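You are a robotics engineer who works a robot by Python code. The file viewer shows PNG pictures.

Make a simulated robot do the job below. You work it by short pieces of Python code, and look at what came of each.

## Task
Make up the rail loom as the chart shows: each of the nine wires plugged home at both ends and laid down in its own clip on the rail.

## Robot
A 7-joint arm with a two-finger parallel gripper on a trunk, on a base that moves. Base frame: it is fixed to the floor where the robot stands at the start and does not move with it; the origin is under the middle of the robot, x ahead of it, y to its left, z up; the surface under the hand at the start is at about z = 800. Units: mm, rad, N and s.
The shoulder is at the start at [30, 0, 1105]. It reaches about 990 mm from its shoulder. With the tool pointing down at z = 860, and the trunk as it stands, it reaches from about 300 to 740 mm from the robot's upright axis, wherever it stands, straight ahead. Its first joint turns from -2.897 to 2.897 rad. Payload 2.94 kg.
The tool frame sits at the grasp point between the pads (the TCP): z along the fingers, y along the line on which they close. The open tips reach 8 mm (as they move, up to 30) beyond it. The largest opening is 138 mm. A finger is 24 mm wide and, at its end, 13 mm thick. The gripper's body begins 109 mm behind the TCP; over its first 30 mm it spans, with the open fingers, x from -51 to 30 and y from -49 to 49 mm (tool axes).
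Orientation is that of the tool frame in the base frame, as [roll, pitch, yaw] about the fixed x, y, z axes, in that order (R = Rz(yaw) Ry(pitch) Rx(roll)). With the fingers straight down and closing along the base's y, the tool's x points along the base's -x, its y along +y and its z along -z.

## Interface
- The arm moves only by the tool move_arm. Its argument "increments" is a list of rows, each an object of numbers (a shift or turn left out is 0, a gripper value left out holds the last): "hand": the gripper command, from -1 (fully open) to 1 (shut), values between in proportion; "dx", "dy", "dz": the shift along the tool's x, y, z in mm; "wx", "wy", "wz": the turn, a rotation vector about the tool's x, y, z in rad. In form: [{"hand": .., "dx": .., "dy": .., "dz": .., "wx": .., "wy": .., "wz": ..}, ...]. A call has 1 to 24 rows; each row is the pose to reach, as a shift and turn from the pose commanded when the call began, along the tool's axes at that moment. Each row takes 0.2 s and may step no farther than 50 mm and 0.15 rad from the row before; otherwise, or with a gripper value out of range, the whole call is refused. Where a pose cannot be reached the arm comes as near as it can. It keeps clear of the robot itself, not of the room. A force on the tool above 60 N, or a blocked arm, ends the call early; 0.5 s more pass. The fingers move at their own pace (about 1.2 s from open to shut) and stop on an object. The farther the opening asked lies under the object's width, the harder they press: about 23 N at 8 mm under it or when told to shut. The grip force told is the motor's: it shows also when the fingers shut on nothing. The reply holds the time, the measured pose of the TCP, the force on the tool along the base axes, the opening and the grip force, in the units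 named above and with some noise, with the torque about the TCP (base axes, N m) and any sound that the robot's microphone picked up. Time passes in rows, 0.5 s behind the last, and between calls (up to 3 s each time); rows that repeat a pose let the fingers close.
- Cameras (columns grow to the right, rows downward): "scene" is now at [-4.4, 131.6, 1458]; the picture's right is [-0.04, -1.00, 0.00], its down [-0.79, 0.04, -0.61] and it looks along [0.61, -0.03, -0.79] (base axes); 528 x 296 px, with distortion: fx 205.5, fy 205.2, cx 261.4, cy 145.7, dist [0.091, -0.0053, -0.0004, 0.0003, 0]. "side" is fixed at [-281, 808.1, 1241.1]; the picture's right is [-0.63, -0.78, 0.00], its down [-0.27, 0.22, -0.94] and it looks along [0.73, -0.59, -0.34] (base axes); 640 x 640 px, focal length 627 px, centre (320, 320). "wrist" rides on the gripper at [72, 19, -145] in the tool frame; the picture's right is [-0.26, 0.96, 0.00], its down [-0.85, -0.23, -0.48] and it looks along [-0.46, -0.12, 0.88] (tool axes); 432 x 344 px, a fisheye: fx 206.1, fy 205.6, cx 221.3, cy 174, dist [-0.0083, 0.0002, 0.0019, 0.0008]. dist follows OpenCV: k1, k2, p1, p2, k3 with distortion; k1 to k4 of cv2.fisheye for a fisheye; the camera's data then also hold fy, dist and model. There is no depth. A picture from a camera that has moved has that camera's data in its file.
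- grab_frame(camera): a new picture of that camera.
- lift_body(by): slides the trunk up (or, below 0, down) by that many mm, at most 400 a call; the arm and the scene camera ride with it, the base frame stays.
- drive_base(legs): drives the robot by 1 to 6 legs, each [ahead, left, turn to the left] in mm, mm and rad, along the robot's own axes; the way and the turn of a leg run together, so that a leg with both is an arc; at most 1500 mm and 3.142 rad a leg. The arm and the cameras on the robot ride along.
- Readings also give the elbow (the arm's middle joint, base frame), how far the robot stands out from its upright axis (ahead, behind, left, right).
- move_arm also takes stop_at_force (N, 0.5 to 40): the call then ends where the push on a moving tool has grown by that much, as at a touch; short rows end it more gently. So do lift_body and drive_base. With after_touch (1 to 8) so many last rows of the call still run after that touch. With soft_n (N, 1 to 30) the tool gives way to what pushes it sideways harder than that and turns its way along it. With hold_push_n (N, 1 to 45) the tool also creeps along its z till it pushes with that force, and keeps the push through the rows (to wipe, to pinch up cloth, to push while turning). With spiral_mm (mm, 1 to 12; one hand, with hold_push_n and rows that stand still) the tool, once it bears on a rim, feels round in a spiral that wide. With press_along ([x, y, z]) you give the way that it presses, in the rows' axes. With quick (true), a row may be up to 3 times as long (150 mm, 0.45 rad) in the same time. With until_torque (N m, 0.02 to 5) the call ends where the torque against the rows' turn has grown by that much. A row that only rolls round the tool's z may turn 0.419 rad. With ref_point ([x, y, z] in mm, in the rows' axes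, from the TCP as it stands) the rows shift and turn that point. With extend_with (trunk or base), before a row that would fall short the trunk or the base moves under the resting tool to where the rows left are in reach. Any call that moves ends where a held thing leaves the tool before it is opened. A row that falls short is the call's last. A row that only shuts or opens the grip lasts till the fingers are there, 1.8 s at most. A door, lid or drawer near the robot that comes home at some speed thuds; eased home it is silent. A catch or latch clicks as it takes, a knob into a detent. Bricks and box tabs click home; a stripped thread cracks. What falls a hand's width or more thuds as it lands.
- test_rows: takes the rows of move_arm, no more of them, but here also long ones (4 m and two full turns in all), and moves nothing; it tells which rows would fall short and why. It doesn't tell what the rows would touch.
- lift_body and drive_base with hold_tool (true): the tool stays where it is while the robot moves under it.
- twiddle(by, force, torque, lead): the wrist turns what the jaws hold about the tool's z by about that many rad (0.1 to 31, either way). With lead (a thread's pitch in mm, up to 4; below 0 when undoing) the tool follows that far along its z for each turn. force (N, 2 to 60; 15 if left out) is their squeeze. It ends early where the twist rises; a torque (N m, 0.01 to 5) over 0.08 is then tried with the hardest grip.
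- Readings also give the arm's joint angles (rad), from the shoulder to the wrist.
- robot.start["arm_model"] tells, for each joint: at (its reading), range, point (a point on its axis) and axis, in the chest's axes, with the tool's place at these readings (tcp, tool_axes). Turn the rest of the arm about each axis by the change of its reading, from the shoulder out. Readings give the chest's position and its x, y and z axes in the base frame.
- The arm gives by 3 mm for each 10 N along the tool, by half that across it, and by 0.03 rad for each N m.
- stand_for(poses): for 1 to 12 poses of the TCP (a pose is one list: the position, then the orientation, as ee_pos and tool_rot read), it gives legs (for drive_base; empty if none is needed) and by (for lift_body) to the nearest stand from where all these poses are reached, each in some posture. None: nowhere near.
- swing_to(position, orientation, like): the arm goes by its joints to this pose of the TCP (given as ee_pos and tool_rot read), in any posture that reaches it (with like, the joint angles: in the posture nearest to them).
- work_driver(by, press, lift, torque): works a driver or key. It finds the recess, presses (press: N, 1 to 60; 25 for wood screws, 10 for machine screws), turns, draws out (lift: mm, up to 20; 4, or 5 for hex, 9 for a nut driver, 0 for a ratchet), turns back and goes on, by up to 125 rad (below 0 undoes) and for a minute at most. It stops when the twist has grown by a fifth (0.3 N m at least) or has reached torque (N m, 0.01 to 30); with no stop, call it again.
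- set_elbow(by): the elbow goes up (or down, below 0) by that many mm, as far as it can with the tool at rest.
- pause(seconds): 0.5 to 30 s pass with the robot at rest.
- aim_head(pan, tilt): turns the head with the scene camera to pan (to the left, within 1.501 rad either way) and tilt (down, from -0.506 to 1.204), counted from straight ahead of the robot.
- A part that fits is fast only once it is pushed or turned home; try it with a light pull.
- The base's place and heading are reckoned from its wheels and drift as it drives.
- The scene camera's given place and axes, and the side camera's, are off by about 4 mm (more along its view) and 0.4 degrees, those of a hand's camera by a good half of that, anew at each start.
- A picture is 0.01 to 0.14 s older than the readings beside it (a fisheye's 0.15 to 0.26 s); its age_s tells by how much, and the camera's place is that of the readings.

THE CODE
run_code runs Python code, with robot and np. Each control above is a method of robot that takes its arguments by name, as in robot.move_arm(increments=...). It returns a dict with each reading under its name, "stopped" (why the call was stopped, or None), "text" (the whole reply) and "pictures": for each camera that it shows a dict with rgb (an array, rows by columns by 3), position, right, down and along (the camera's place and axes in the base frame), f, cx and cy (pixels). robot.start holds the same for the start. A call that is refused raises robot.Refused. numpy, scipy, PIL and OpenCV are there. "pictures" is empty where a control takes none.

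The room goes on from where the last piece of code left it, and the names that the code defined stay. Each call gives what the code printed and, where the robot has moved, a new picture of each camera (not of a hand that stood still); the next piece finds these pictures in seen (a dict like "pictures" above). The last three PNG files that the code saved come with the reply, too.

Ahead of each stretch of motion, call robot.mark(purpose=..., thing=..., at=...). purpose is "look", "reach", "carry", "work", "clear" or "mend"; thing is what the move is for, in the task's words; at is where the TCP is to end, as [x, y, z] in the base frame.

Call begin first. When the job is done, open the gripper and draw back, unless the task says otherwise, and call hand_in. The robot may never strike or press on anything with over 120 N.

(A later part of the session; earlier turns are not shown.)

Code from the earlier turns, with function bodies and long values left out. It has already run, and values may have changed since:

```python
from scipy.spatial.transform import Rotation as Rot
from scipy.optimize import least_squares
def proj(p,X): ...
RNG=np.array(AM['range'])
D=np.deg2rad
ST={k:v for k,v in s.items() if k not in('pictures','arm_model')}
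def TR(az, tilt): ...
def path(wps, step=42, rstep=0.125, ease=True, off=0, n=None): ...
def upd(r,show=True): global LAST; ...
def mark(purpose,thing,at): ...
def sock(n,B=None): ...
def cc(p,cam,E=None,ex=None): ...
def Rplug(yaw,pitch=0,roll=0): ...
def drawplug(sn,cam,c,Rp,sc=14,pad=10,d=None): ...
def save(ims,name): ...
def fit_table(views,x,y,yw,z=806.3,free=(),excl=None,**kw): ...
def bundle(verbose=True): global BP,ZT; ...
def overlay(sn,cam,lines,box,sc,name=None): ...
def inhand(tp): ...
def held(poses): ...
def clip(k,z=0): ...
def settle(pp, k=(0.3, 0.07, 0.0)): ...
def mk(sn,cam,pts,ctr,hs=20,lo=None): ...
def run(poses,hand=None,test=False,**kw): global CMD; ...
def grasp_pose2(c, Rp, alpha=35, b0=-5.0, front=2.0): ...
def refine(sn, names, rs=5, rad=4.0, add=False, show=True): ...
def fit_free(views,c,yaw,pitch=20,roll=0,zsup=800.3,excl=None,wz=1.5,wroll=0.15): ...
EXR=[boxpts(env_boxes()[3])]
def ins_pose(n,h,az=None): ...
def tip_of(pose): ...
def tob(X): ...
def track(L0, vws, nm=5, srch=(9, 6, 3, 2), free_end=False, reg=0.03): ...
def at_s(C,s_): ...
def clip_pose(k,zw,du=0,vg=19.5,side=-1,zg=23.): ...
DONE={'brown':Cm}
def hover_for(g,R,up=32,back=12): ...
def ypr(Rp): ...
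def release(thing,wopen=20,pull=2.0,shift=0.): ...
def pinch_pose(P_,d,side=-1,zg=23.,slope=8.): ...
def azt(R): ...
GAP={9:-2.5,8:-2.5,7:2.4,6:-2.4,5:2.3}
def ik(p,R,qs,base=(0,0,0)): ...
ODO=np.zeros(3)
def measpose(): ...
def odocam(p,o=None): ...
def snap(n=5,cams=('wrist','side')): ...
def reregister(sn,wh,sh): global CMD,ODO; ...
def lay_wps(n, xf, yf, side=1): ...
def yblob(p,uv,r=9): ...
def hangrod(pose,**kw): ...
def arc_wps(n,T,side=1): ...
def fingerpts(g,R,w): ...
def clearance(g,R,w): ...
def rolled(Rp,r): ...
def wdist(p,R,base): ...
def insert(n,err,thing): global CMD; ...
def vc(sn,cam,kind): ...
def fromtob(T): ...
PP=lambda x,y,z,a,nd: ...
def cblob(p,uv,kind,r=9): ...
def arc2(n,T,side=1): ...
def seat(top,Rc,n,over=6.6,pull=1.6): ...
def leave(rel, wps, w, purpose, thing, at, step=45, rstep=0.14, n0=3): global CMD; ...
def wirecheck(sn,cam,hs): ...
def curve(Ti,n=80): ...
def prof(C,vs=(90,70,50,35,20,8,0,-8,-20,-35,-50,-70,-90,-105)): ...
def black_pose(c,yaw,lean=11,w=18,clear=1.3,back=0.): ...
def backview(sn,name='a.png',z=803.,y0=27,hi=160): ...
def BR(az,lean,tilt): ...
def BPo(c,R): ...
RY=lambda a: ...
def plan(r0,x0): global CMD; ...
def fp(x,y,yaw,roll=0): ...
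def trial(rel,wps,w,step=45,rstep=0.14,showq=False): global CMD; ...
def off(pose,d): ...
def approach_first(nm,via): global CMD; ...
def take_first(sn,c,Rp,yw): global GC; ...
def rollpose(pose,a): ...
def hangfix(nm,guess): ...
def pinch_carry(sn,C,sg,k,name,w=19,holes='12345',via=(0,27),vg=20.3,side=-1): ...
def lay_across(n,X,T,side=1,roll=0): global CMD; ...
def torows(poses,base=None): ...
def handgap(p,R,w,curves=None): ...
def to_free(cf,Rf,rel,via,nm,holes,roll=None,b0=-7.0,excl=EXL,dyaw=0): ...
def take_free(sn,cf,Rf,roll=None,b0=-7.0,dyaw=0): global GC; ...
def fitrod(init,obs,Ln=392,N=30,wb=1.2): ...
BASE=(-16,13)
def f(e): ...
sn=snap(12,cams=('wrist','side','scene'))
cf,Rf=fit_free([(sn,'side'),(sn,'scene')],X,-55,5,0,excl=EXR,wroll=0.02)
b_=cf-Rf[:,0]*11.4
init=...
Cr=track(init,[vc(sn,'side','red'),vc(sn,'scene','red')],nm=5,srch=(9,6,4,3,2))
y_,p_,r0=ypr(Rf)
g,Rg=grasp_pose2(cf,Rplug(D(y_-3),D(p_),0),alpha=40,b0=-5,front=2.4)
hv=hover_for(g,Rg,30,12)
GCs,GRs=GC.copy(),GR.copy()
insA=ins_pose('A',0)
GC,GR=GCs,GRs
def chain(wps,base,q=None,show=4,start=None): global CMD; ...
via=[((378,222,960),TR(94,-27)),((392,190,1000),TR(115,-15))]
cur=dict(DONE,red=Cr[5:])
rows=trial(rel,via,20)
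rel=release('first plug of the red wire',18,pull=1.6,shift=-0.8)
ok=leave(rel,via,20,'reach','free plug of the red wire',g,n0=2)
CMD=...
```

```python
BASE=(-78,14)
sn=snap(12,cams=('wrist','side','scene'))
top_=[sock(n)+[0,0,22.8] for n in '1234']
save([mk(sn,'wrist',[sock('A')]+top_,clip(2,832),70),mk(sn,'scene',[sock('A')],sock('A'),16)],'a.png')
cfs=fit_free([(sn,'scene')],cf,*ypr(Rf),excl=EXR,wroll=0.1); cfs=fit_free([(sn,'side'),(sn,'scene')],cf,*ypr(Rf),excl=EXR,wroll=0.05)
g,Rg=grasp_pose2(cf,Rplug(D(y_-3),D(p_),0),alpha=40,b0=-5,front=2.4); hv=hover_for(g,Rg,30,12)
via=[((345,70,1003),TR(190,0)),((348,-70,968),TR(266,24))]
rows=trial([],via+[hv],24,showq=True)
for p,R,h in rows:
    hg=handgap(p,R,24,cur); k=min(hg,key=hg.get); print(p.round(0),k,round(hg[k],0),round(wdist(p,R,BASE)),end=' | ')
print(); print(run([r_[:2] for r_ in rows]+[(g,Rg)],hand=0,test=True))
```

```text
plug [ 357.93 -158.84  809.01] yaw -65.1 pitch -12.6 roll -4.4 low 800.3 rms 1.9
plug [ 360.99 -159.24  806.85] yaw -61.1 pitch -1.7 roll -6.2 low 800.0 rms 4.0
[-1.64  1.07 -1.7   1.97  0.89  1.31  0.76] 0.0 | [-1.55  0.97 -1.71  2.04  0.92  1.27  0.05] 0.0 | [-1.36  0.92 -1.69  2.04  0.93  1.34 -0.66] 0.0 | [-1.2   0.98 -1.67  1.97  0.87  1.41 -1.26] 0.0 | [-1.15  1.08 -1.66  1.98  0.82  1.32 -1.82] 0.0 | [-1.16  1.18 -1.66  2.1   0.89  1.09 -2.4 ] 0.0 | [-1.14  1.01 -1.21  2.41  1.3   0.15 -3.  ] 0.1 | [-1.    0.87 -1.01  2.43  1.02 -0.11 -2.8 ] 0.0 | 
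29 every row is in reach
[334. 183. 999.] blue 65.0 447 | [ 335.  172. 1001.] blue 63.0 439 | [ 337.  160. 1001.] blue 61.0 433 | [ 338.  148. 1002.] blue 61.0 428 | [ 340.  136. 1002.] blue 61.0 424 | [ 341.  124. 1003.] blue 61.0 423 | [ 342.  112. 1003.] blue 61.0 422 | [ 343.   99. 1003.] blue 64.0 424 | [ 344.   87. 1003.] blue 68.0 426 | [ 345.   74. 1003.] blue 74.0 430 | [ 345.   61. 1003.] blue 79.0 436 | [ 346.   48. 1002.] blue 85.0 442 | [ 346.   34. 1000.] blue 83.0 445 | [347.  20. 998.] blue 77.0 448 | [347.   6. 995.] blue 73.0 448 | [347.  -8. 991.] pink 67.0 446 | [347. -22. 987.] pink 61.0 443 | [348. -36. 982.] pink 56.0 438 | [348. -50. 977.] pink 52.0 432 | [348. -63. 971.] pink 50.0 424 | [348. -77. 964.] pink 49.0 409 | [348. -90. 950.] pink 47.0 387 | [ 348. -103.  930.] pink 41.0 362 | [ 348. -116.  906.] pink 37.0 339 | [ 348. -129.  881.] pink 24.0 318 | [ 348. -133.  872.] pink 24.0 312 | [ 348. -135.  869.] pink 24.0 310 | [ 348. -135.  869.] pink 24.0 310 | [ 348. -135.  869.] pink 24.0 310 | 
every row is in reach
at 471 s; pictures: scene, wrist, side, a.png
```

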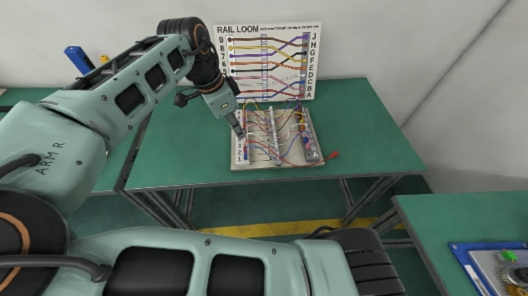

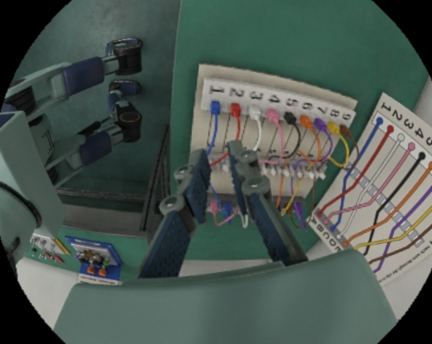

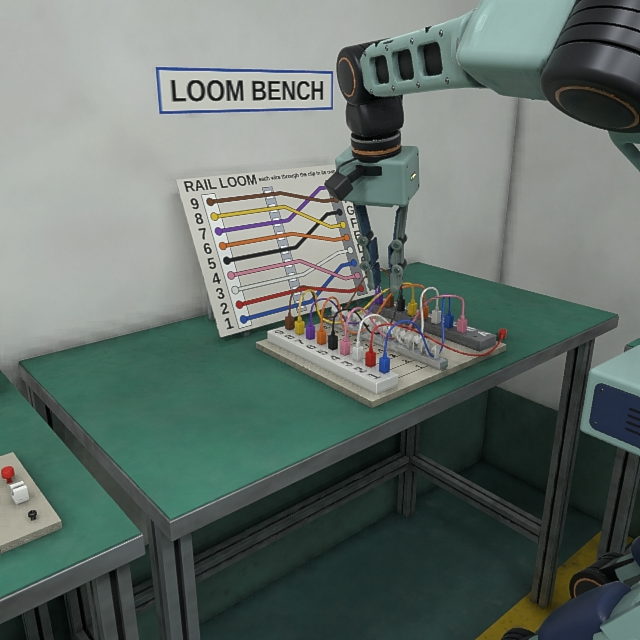

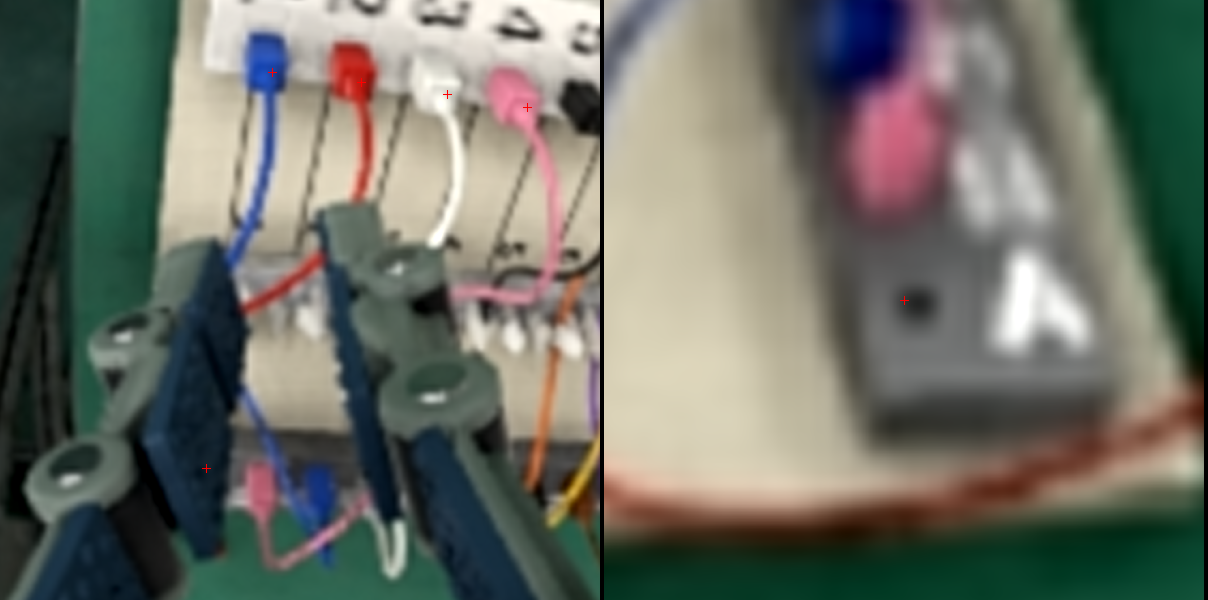

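```python
mark('reach','free plug of the red wire',g)
run(rows)
sn=snap(10,cams=('wrist','side','scene')); print(sn['pose'][0]-CMD[0],Rot.from_matrix(sn['pose'][1]@CMD[1].T).as_rotvec())
cf2,Rf2=fit_free([(sn,'wrist')],cf,*ypr(Rf),excl=EXR,wroll=0.1,wz=6)
cf3,Rf3=fit_free([(sn,'wrist'),(sn,'side')],cf,*ypr(Rf),excl=EXR,wroll=0.05,wz=3)
save([drawplug(sn,'wrist',cf2,Rf2,pad=22),drawplug(sn,'side',cf2,Rf2,pad=22),drawplug(sn,'wrist',cf3,Rf3,pad=22)],'a.png')
```

```text
t 474.6 pos [345.5, 7.7, 998.4] rot [-3.074, -0.191, -2.365] F [-0.5, 0.0, 0.4] T [0.03, -0.05, -0.02] w 24.0 ff 0.1 q [-1.105, 0.539, -1.265, 1.96, 0.36, 1.101, -1.098] stop None {"joints allow a turn about the tool's z of": [4.887, -2.269], 'stops so far': 1}
t 477.4 pos [347.4, -131.8, 871.5] rot [3.138, -0.814, -1.09] F [-0.9, 0.1, -0.2] T [0.01, 0.02, 0.02] w 24.0 ff 0.0 q [-1.079, 0.948, -1.091, 2.435, -0.119, -0.042, -1.623] stop None {'mean force': [0.09, -0.14, -0.3], "joints allow a turn about the tool's z of": [6.283, -2.793], 'stops so far': 1}
[-0.21  0.65  2.68] [ 0.  0. -0.]
plug [ 358.2  -159.16  808.93] yaw -58.4 pitch -6.3 roll 16.1 low 800.3 rms 3.7
plug [ 358.42 -158.86  808.76] yaw -57.2 pitch 6.4 roll 14.1 low 800.3 rms 5.3
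at 477 s; pictures: scene, wrist, side, a.png
```

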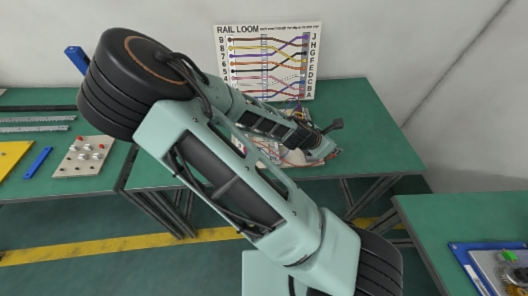

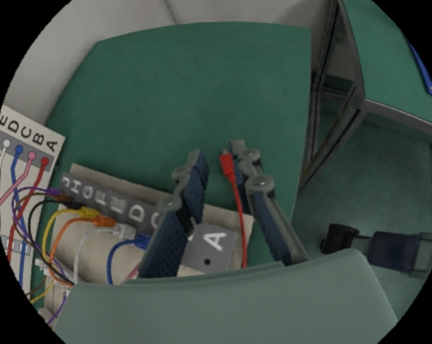

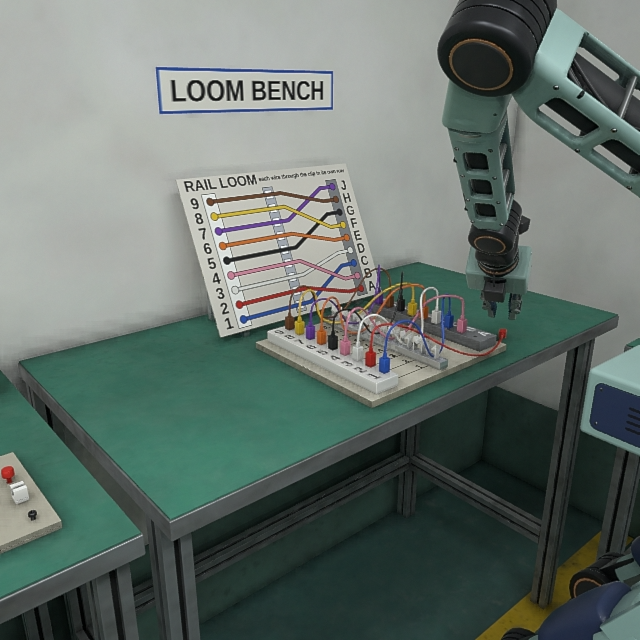

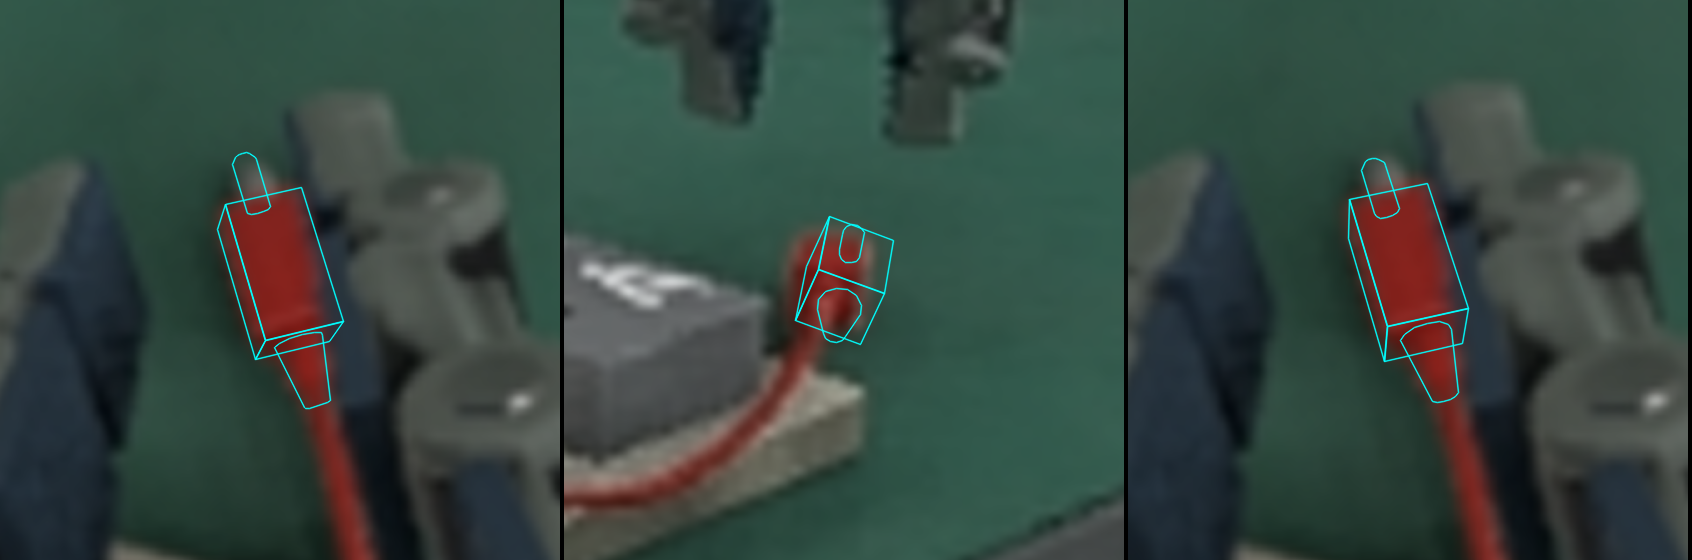

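```python
refine(sn,['A'],rs=5,rad=4)
cA,RA,yA=fit_table([(sn,'wrist')],cf[0],cf[1],D(-59),z=806.7)
cB,RB,yB=fit_table([(sn,'wrist'),(sn,'side')],cf[0],cf[1],D(-59),z=806.7,excl=EXR)
save([drawplug(sn,'wrist',cA,RA,pad=14),drawplug(sn,'side',cA,RA,pad=16),drawplug(sn,'wrist',cB,RB,pad=14)],'a.png')
```

```text
holes [('A', [2.6, -0.9])]
pose corr [ 1.8   1.46  0.69  0.86 -0.53 -1.13]
plug [ 360.53 -158.55  806.7 ] yaw -58.6 pitch 0.0 roll 0.0 rms 3.9
plug [ 360.67 -158.55  806.7 ] yaw -58.8 pitch 0.0 roll 0.0 rms 5.1
at 477 s; pictures: a.png
```

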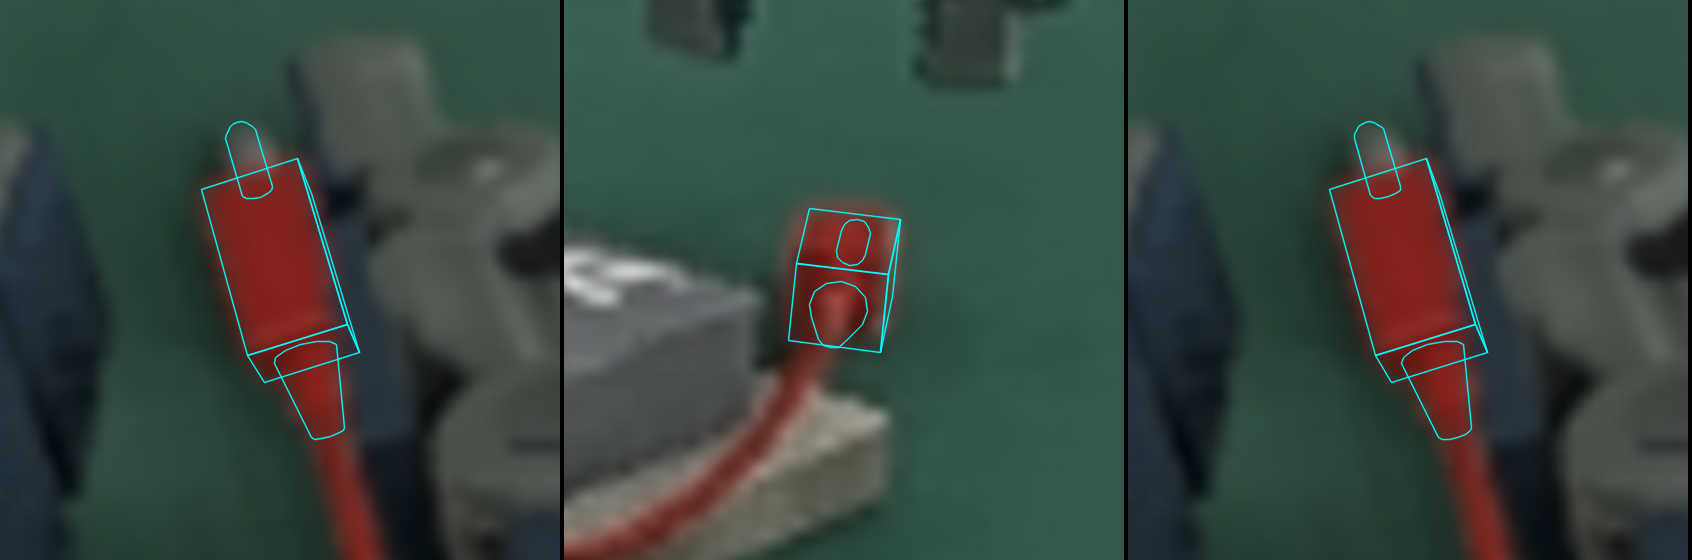

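```python
ODO=ODO+np.array([1.7,1.0,0]); CMD=(sn['pose'][0]-[0,0,0.5],CMD[1])
ALPHA=40
cf5=np.array([360.7,-158.7,806.9]); Rf5=Rplug(D(-59.5),D(2),0)
g,Rg=grasp_pose2(cf5,Rplug(D(-61.5),D(2),0),alpha=40,b0=-4.8,front=2.4); print(fingerpts(g,Rg,24)[:,2].min(),wdist(g,Rg,BASE),run([(g,Rg)],hand=0,test=True))
sn=take_free(sn,cf5,Rf5,roll=0,b0=-4.8,dyaw=-2)
for sx in (-12,12): print(GR.T@(np.array([sx,0,ZT])-GC))
```

```text
802.3866878824097 317.9436888522922 every row is in reach
read-cmd [0.  0.  0.5]
t 479.1 pos [350.1, -141.7, 828.4] rot [3.14, -0.841, -1.069] F [0.1, 0.3, 0.1] T [-0.04, -0.02, 0.03] w 13.1 ff 22.7 q [-1.021, 1.108, -0.997, 2.419, -0.068, -0.169, -1.562] stop None {"joints allow a turn about the tool's z of": [6.283, -2.967], 'stops so far': 1}
pose-cmd [ 1.18 -1.31 -1.64]
GC [-4.19  0.31 28.26] alpha 39.90889966058085
[-5.14  0.1  -5.88]
[10.25  0.1  12.53]
at 479 s; pictures: scene, wrist, side, a.png, b.png
```

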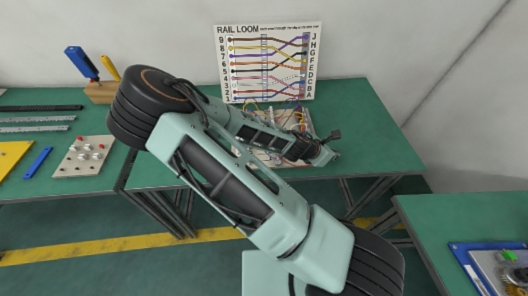

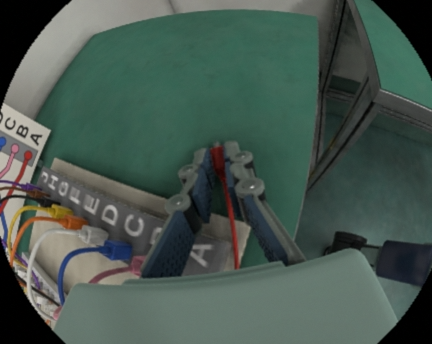

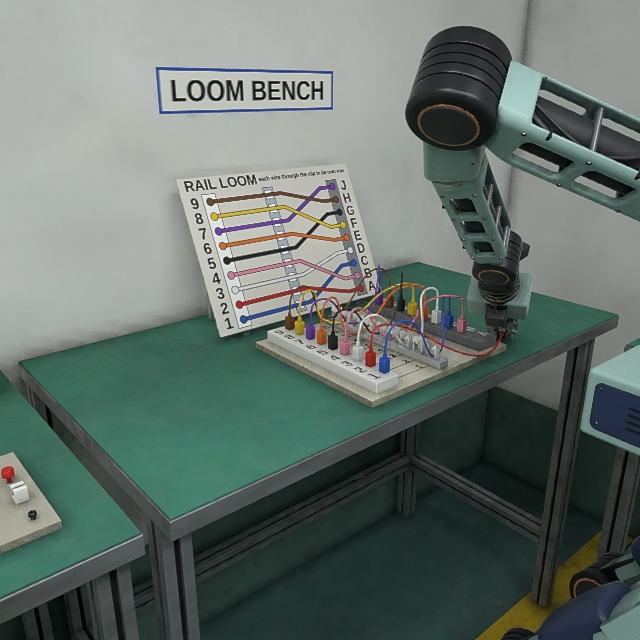

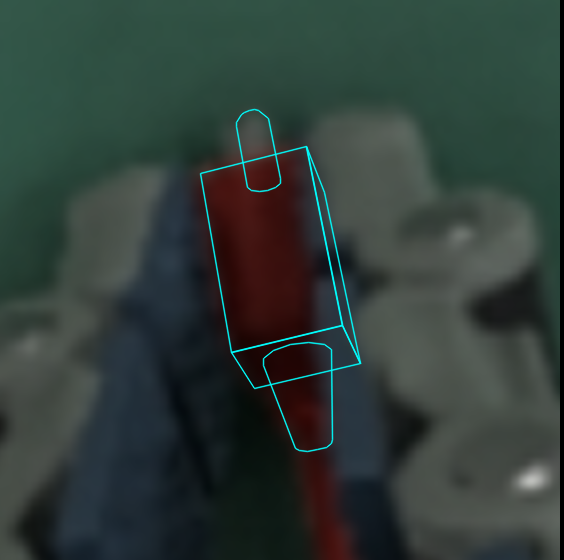

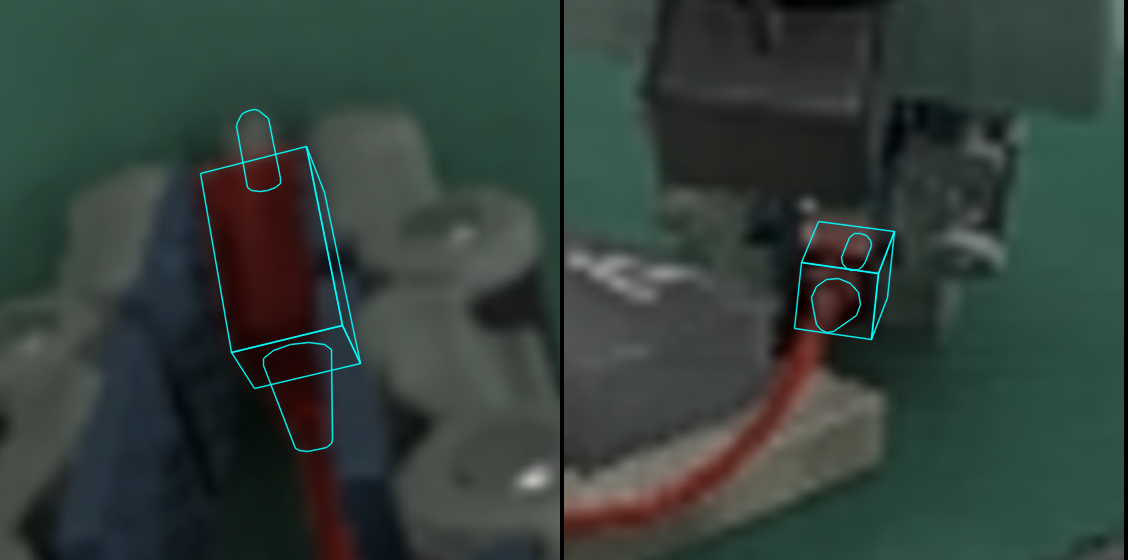

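```python
w=[PP(361,-158,850,-64,10),PP(358,-145,935,-76,42),PP(350,-92,958,-86,74),ins_pose('A',50),ins_pose('A',14.5)]
pp=settle(path(w,step=32,rstep=0.12))
print(len(pp),run(pp,hand=1.0,test=True))
q=np.array(ST['joint angles'])
for p,R in pp:
    hg=handgap(p,R,13); k=min(hg,key=hg.get); q,e=ik(p,R,q); print(held([(p,R)])[0][0].round(0),k,round(hg[k],0),round(wdist(p,R,BASE)),q.round(2),round(e,1))
```

```text
19 every row is in reach
[ 361. -159.  822.] pink 21.0 319 [-0.97  0.99 -1.01  2.41 -0.08 -0.11 -1.65] 0.0
[ 361. -158.  850.] pink 33.0 326 [-0.91  0.79 -1.04  2.38 -0.09  0.02 -1.81] 0.0
[ 361. -156.  871.] pink 49.0 341 [-0.83  0.62 -1.03  2.33 -0.05  0.17 -1.95] 0.0
[ 360. -154.  891.] pink 68.0 361 [-0.77  0.5  -1.02  2.26  0.02  0.33 -2.1 ] 0.0
[ 360. -151.  909.] pink 77.0 383 [-0.7   0.44 -1.01  2.19  0.11  0.49 -2.22] 0.0
[ 359. -149.  923.] pink 85.0 406 [-0.63  0.42 -1.    2.11  0.21  0.64 -2.33] 0.0
[ 358. -146.  933.] pink 88.0 429 [-0.55  0.43 -0.99  2.03  0.31  0.78 -2.42] 0.0
[ 357. -142.  939.] pink 89.0 445 [-0.47  0.45 -0.99  1.97  0.42  0.91 -2.51] 0.0
[ 356. -134.  945.] pink 87.0 458 [-0.4   0.47 -0.98  1.92  0.51  1.02 -2.57] 0.0
[ 354. -123.  950.] pink 84.0 469 [-0.34  0.5  -0.97  1.89  0.59  1.14 -2.61] 0.0
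[ 352. -110.  954.] pink 80.0 476 [-0.28  0.53 -0.97  1.86  0.66  1.25 -2.65] 0.0
[351. -98. 957.] pink 77.0 482 [-0.23  0.56 -0.96  1.84  0.73  1.35 -2.67] 0.0
[349. -84. 953.] pink 69.0 484 [-0.19  0.61 -0.95  1.83  0.81  1.44 -2.72] 0.0
[347. -67. 929.] pink 42.0 478 [-0.15  0.7  -0.94  1.85  0.92  1.49 -2.8 ] 0.0
[347. -56. 902.] pink 19.0 477 [-0.11  0.8  -0.92  1.86  1.02  1.55 -2.88] 0.0
[347. -54. 873.] pink 10.0 479 [-0.09  0.9  -0.91  1.86  1.09  1.56 -2.94] 0.0
[347. -54. 863.] pink 6.0 479 [-0.09  0.92 -0.91  1.86  1.11  1.56 -2.96] 0.0
[347. -54. 859.] pink 5.0 479 [-0.09  0.93 -0.91  1.86  1.12  1.56 -2.96] 0.0
[347. -54. 858.] pink 5.0 479 [-0.09  0.93 -0.91  1.86  1.12  1.56 -2.96] 0.0
at 479 s; pictures: scene, wrist, side
```

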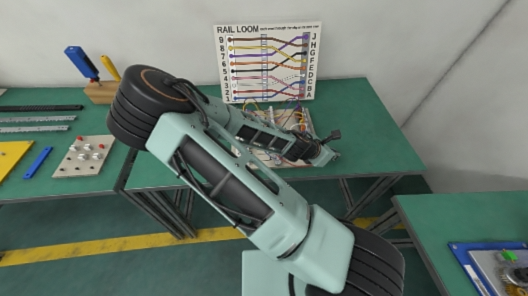

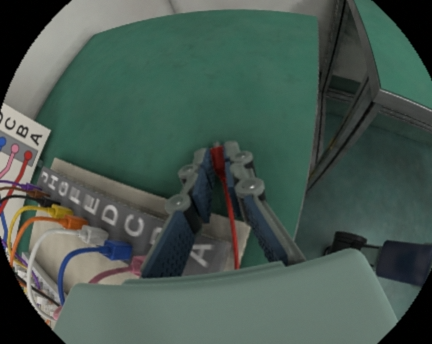

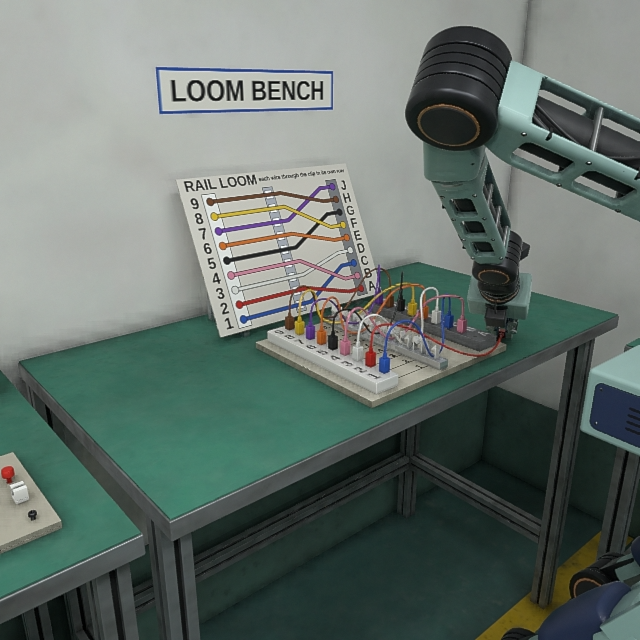

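```python
mark('carry','free plug of the red wire to socket A',ins_pose('A',14.5)[0])
run(pp,hand=1.0)
sn=snap(14,cams=('wrist','side','scene'))
tp_=tip_of(sn['pose']); print(tp_-sock('A'))
ch,Rh=held([sn['pose']])[0]
save([mk(sn,'wrist',[tp_,sock('A')],tp_,16),mk(sn,'side',[tp_,sock('A')],tp_,16),drawplug(sn,'side',ch,Rh,pad=12)],'a.png')
```

```text
t 483.1 pos [344.9, -74.0, 876.7] rot [3.139, 0.698, -1.551] F [1.1, 0.5, -0.5] T [-0.03, -0.01, -0.02] w 13.1 ff 23.1 q [0.264, 0.719, -0.405, 1.871, 0.84, 1.271, -2.775] stop None {"joints allow a turn about the tool's z of": [6.109, -1.92], 'stops so far': 1}
[0.23 0.54 3.9 ]
at 483 s; pictures: scene, wrist, side, a.png
```

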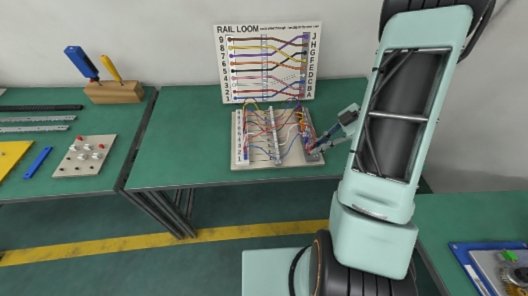

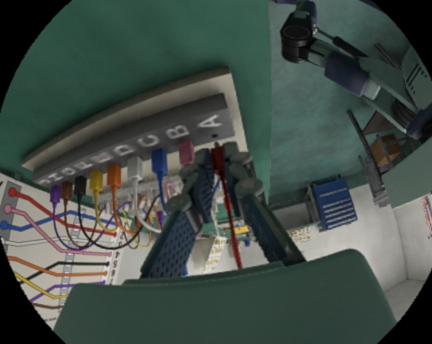

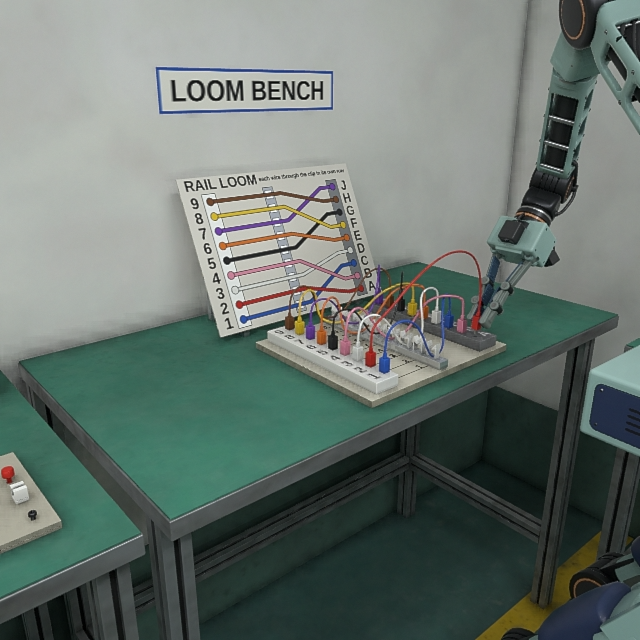

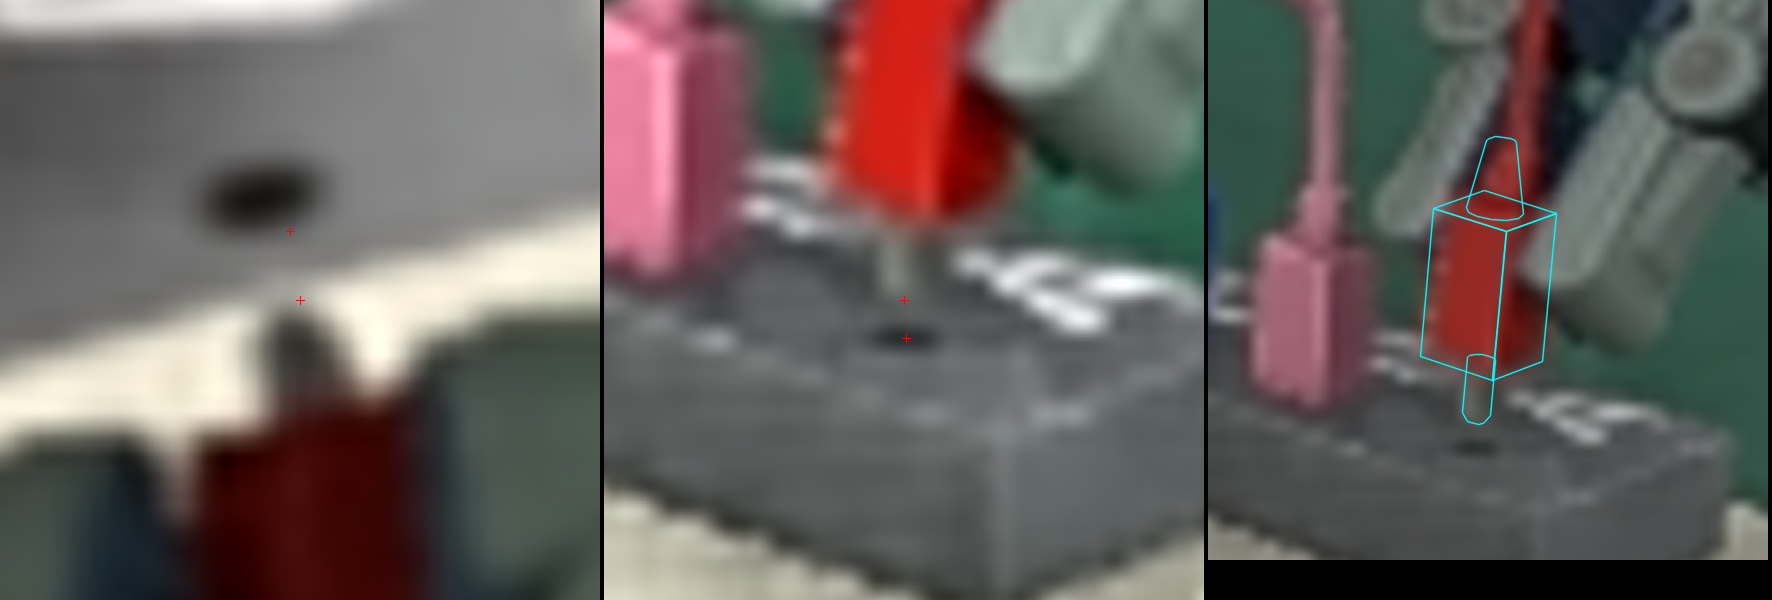

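```python
pcw=cc(sn['wrist'],'wrist'); pcs_=cc(sn['side'],'side'); SA=sock('A')
for dw,ds_ in (((300-260,316-196),(897-903,292-338)),((300-260,310-196),(897-903,296-338))):
    dw=np.array(dw)/18.75; ds_=np.array(ds_)/18.75
    f=lambda e: np.concatenate([proj(pcw,SA+e)[0]-proj(pcw,SA)[0]-dw,proj(pcs_,SA+e)[0]-proj(pcs_,SA)[0]-ds_])
    r=least_squares(f,np.array([0,0,4.])); print(r.x,r.fun)
refine(sn,['A'],rs=4,rad=3.5); print(tip_of(sn['pose'])-SA)
```

```text
[-0.64  2.91  5.85] [ 0.07 -0.09 -0.14 -0.15]
[-0.69  2.95  5.48] [ 0.07 -0.1  -0.15 -0.15]
holes [('A', [-1.7, -1.8])]
pose corr [-1.13  1.19  1.63  0.67  0.4   0.17]
[-0.92  1.76  5.55]
at 483 s; pictures: none, as the robot has not moved
```

```python
top,Rc,ok=insert('A',np.array([-0.75,2.4,5.65]),'free plug of the red wire into socket A'); print(ok)
sn=snap(12,cams=('wrist','side'))
tp_=tip_of(sn['pose']); ch,Rh=held([sn['pose']])[0]
save([mk(sn,'wrist',[],tp_,16),mk(sn,'side',[sock('A')],tp_,16)],'a.png')
```

```text
t 484.4 pos [343.6, -75.7, 869.2] rot [3.141, 0.703, -1.551] F [-0.8, 2.5, 4.7] T [0.18, 0.03, -0.02] w 13.1 ff 22.4 q [0.276, 0.742, -0.396, 1.861, 0.845, 1.267, -2.789] stop None {"joints allow a turn about the tool's z of": [6.109, -1.745], 'stops so far': 1}
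depth (read) 1.9
True
at 484 s; pictures: scene, wrist, side, a.png
```

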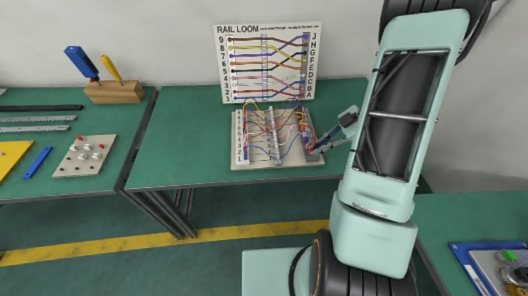

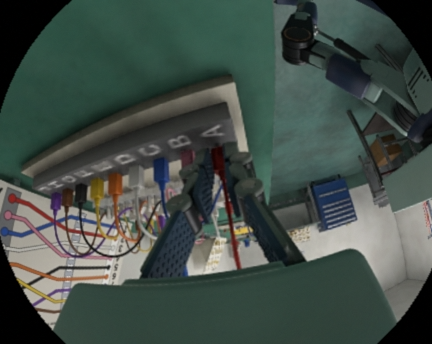

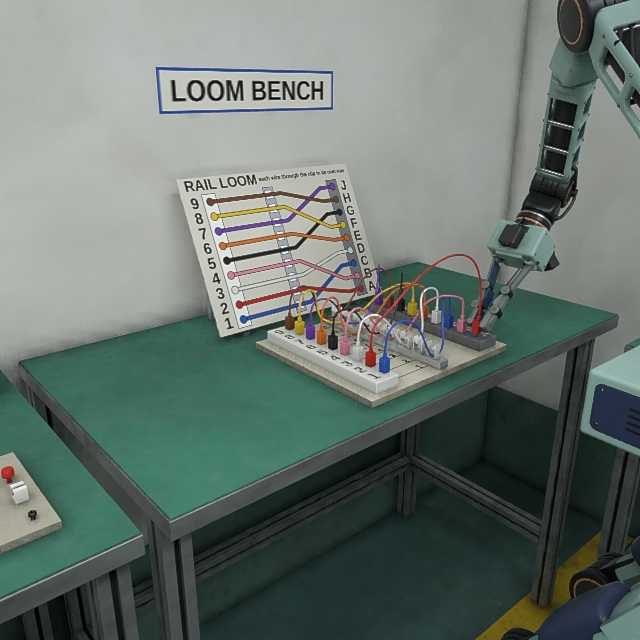

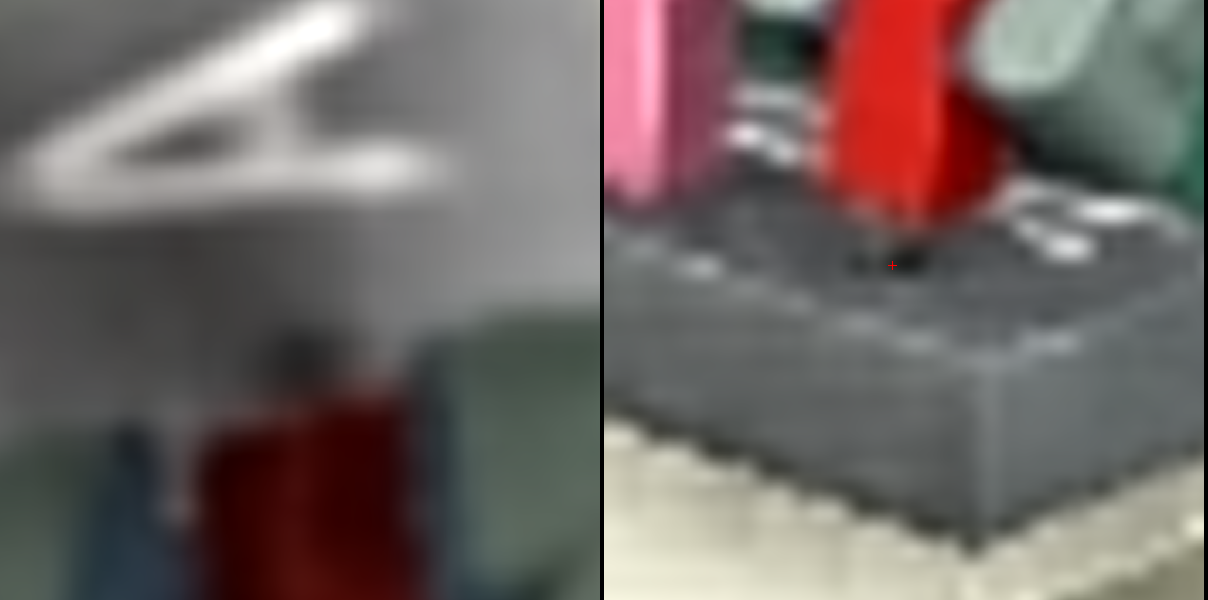

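```python
top=top+np.array([-0.1,0.5,0])
print(seat(top,Rc,'A'))
```

```text
t 485.5 pos [344.2, -75.5, 862.4] rot [3.141, 0.713, -1.547] F [-3.4, 1.1, 21.0] T [0.36, 0.09, 0.04] w 13.1 ff 23.3 q [0.288, 0.764, -0.386, 1.85, 0.852, 1.267, -2.8] stop None {"joints allow a turn about the tool's z of": [6.109, -1.745], 'heard': 'snap', 'stops so far': 1}
t 486.4 pos [343.9, -75.7, 863.7] rot [3.138, 0.697, -1.552] F [-0.3, 0.9, -1.9] T [-0.07, 0.04, 0.01] w 13.1 ff 23.0 q [0.262, 0.754, -0.408, 1.866, 0.859, 1.257, -2.801] stop None {'mean force': [-0.76, 1.19, -1.69], "joints allow a turn about the tool's z of": [6.109, -1.745], 'stops so far': 1}
zs -8.7
True
at 486 s; pictures: scene, wrist, side
```

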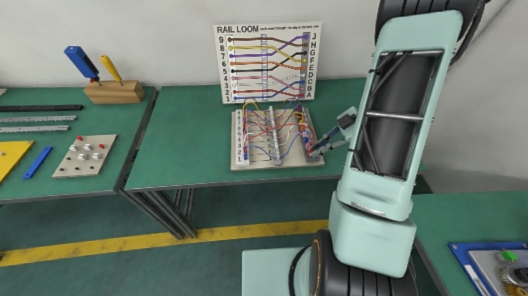

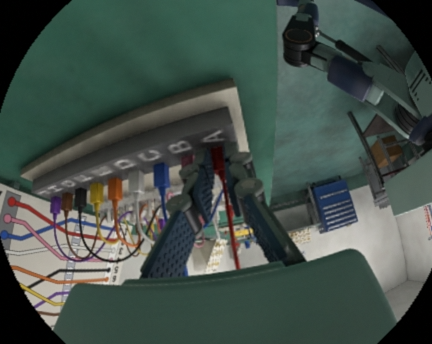

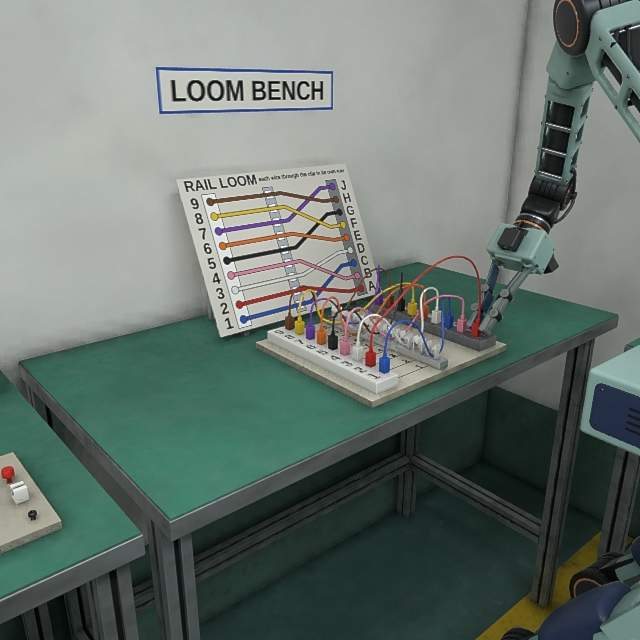

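```python
sn=snap(12,cams=('wrist','side','scene'))
init=curve([(30,115,856),(30,112,882),(30,92,905),(29,55,930),(26,15,962),(20,-30,982),(10,-80,965),(2,-108,915),(0,-115,856)])
Cb=track(init,[vc(sn,'side','red'),vc(sn,'scene','red')],nm=6,srch=(12,9,6,4,3,2))
print(np.array([tob(x) for x in Cb[::4]]).round(0).tolist())
save([overlay(sn,'side',[Cb],(350,240,520,390),5),overlay(sn,'scene',[Cb],(225,90,345,180),8)],'a.png')
for side in (1,-1):
    for du in (GAP[2],4.6):
        for z in (831.5,845):
            p,R=clip_pose(2,z,du=du,vg=20,side=side); print(side,du,z,{k:round(float(v),1) for k,v in handgap(p,R,3).items() if v<25})
prof(DONE['white']); prof(DONE['blue'])
```

```text
length 398 top 986, med res 0.11
[[30.0, 115.0, 856.0], [35.0, 108.0, 881.0], [44.0, 87.0, 896.0], [47.0, 64.0, 908.0], [44.0, 42.0, 923.0], [36.0, 25.0, 943.0], [27.0, 8.0, 962.0], [18.0, -13.0, 977.0], [10.0, -37.0, 986.0], [6.0, -63.0, 985.0], [5.0, -88.0, 974.0], [5.0, -106.0, 954.0], [3.0, -117.0, 930.0], [1.0, -120.0, 903.0], [-0.0, -117.0, 876.0]]
1 -2.7 831.5 {'blue': 2.4, 'pink': 22.0, 'white': 7.8}
1 -2.7 845 {'blue': 4.2, 'white': 12.7}
1 4.6 831.5 {'blue': 3.8, 'pink': 21.6, 'white': 2.4}
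1 4.6 845 {'blue': 9.1, 'pink': 24.4, 'white': 5.6}
-1 -2.7 831.5 {'blue': 11.6, 'white': -1.8}
-1 -2.7 845 {'blue': 15.4, 'white': 2.7}
-1 4.6 831.5 {'blue': 12.9, 'white': -1.8}
-1 4.6 845 {'blue': 20.4, 'white': -1.8}
[(90, [54.0, 904.0]), (70, [50.0, 897.0]), (50, [46.0, 873.0]), (35, [47.0, 853.0]), (20, [51.0, 839.0]), (8, [53.0, 833.0]), (0, [54.0, 830.0]), (-8, [54.0, 830.0]), (-20, [55.0, 831.0]), (-35, [57.0, 841.0]), (-50, [73.0, 879.0]), (-70, [84.0, 906.0]), (-90, [88.0, 906.0]), (-105, [90.0, 899.0])]
[(90, [-5.0, 910.0]), (70, [-9.0, 907.0]), (50, [-11.0, 888.0]), (35, [-12.0, 863.0]), (20, [-9.0, 841.0]), (8, [-7.0, 832.0]), (0, [-5.0, 829.0]), (-8, [-3.0, 828.0]), (-20, [1.0, 829.0]), (-35, [8.0, 839.0]), (-50, [17.0, 868.0]), (-70, [42.0, 894.0]), (-90, [54.0, 896.0]), (-105, [58.0, 888.0])]
at 486 s; pictures: a.png
```

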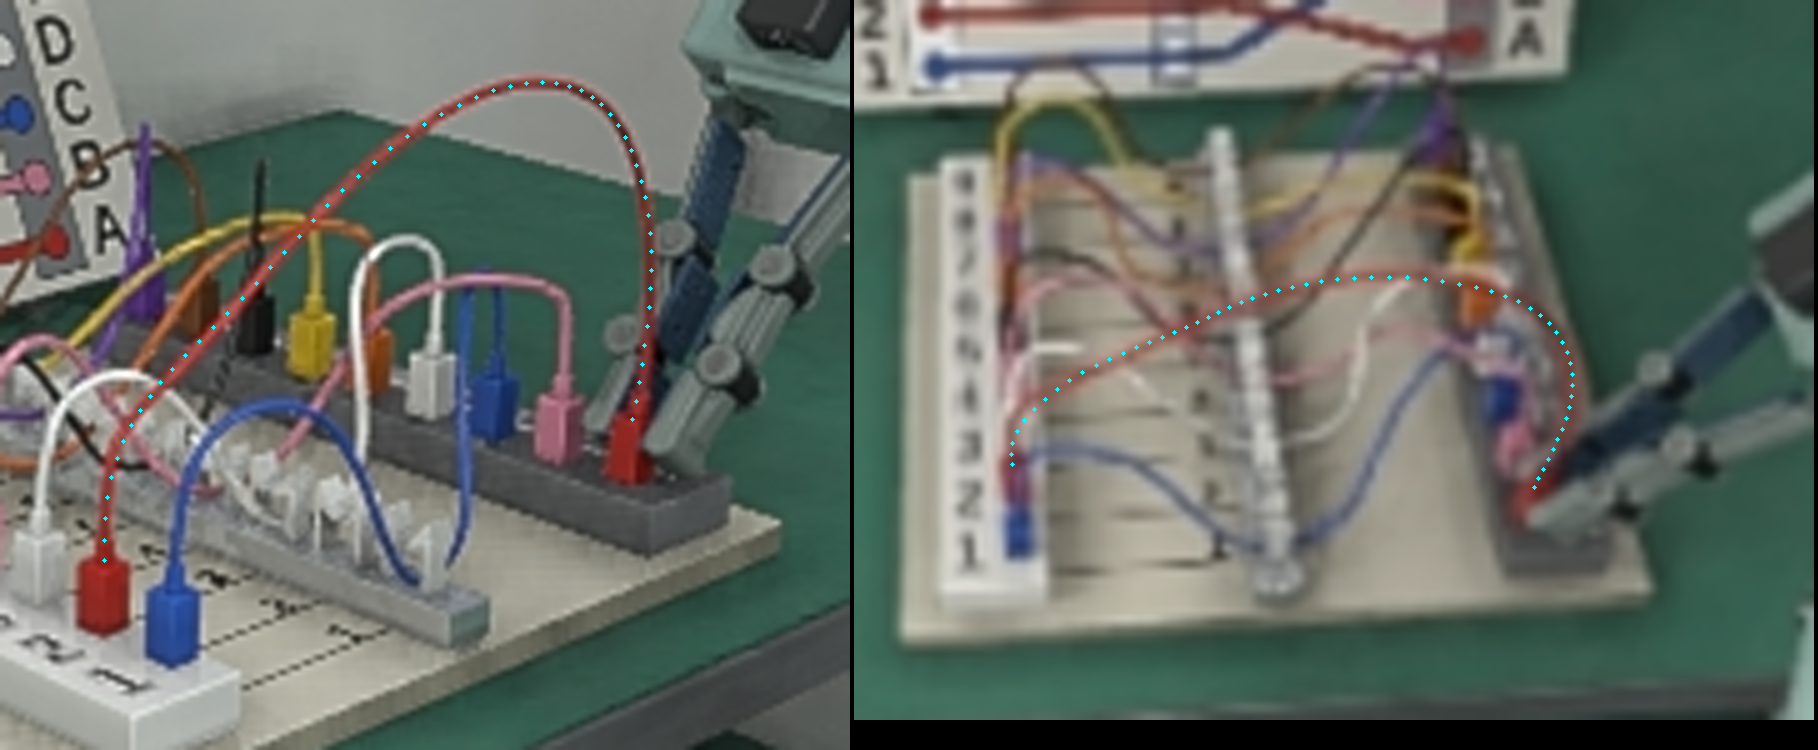

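```python
SG=199
P,d=at_s(Cb,SG); gp,Rp_=pinch_pose(P,d,side=1); print(tob(P),d,gp,azt(Rp_))
hv=(gp-Rp_[:,2]*30,Rp_)
rel=release('free plug of the red wire',19,pull=1.2,shift=-1.0)
via=[((342,-122,965),TR(-112,-26)),((346,-88,1045),TR(-178,-5)),((358,-5,1058),TR(-250,-6))]
rows=trial(rel,via+[hv],19,showq=True)
cur=dict(DONE,red=Cb[:-7])
for p,R,h in rows:
    hg=handgap(p,R,19,cur); k=min(hg,key=hg.get); print(p.round(0),k,round(hg[k],0),round(wdist(p,R,BASE)),end=' | ')
```

```text
[ 15.15 -21.03 981.12] [-0.29 -0.88  0.37] [ 361.32   44.96 1003.44] (np.float64(71.84815042021513), np.float64(-13.929911288894019))
[ 0.27  0.76 -0.41  1.85  0.86  1.26 -2.8 ] 0.0 | [ 0.31  0.7  -0.41  1.8   0.78  1.35 -2.74] 0.0 | [ 0.25  0.35 -0.43  2.01  0.68  1.06 -2.25] 0.0 | [ 0.1   0.15 -0.43  2.06  0.43  0.93 -1.4 ] 0.0 | [-0.1   0.08 -0.41  2.01  0.11  0.97 -0.48] 0.0 | [-0.22  0.07 -0.4   1.99 -0.    1.    0.27] 0.0 | [-0.34  0.09 -0.39  1.96 -0.06  1.05  0.98] 0.0 | [-0.47  0.17 -0.38  1.89 -0.12  1.12  1.7 ] 0.0 | [-0.54  0.27 -0.37  1.83 -0.13  1.18  2.12] 0.0 | [-0.54  0.27 -0.37  1.83 -0.13  1.18  2.12] 0.0 | 
35 every row is in reach
[348. -78. 863.] pink 0.0 481 | [347. -78. 863.] pink 1.0 481 | [347. -82. 870.] pink 4.0 483 | [347. -90. 883.] pink 8.0 487 | [ 347. -102.  905.] red 18.0 494 | [ 346. -106.  915.] red 19.0 484 | [ 344. -114.  934.] red 28.0 467 | [ 343. -120.  952.] red 37.0 451 | [ 342. -122.  966.] red 42.0 436 | [ 342. -121.  979.] red 43.0 430 | [ 342. -119.  991.] red 45.0 425 | [ 343. -116. 1003.] red 47.0 422 | [ 343. -112. 1014.] red 49.0 421 | [ 344. -107. 1023.] red 52.0 421 | [ 344. -102. 1032.] red 54.0 424 | [ 345.  -97. 1038.] red 56.0 429 | [ 346.  -91. 1043.] red 57.0 434 | [ 346.  -85. 1046.] red 55.0 438 | [ 347.  -78. 1049.] red 53.0 437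 | [ 348.  -71. 1051.] red 49.0 438 | [ 350.  -62. 1053.] red 47.0 438 | [ 351.  -53. 1054.] red 45.0 440 | [ 353.  -43. 1056.] red 44.0 442 | [ 354.  -32. 1057.] red 44.0 445 | [ 356.  -22. 1058.] red 43.0 448 | [ 357.  -11. 1058.] red 42.0 452 | [ 359.   -1. 1058.] red 40.0 456 | [ 360.   10. 1055.] red 37.0 461 | [ 361.   22. 1050.] red 33.0 466 | [ 362.   34. 1044.] red 29.0 472 | [ 363.   46. 1036.] red 24.0 479 | [ 363.   50. 1033.] red 23.0 482 | [ 364.   52. 1033.] red 22.0 483 | [ 364.   52. 1033.] red 22.0 483 | [ 364.   52. 1033.] red 22.0 483 |
at 486 s; pictures: scene, wrist, side
```

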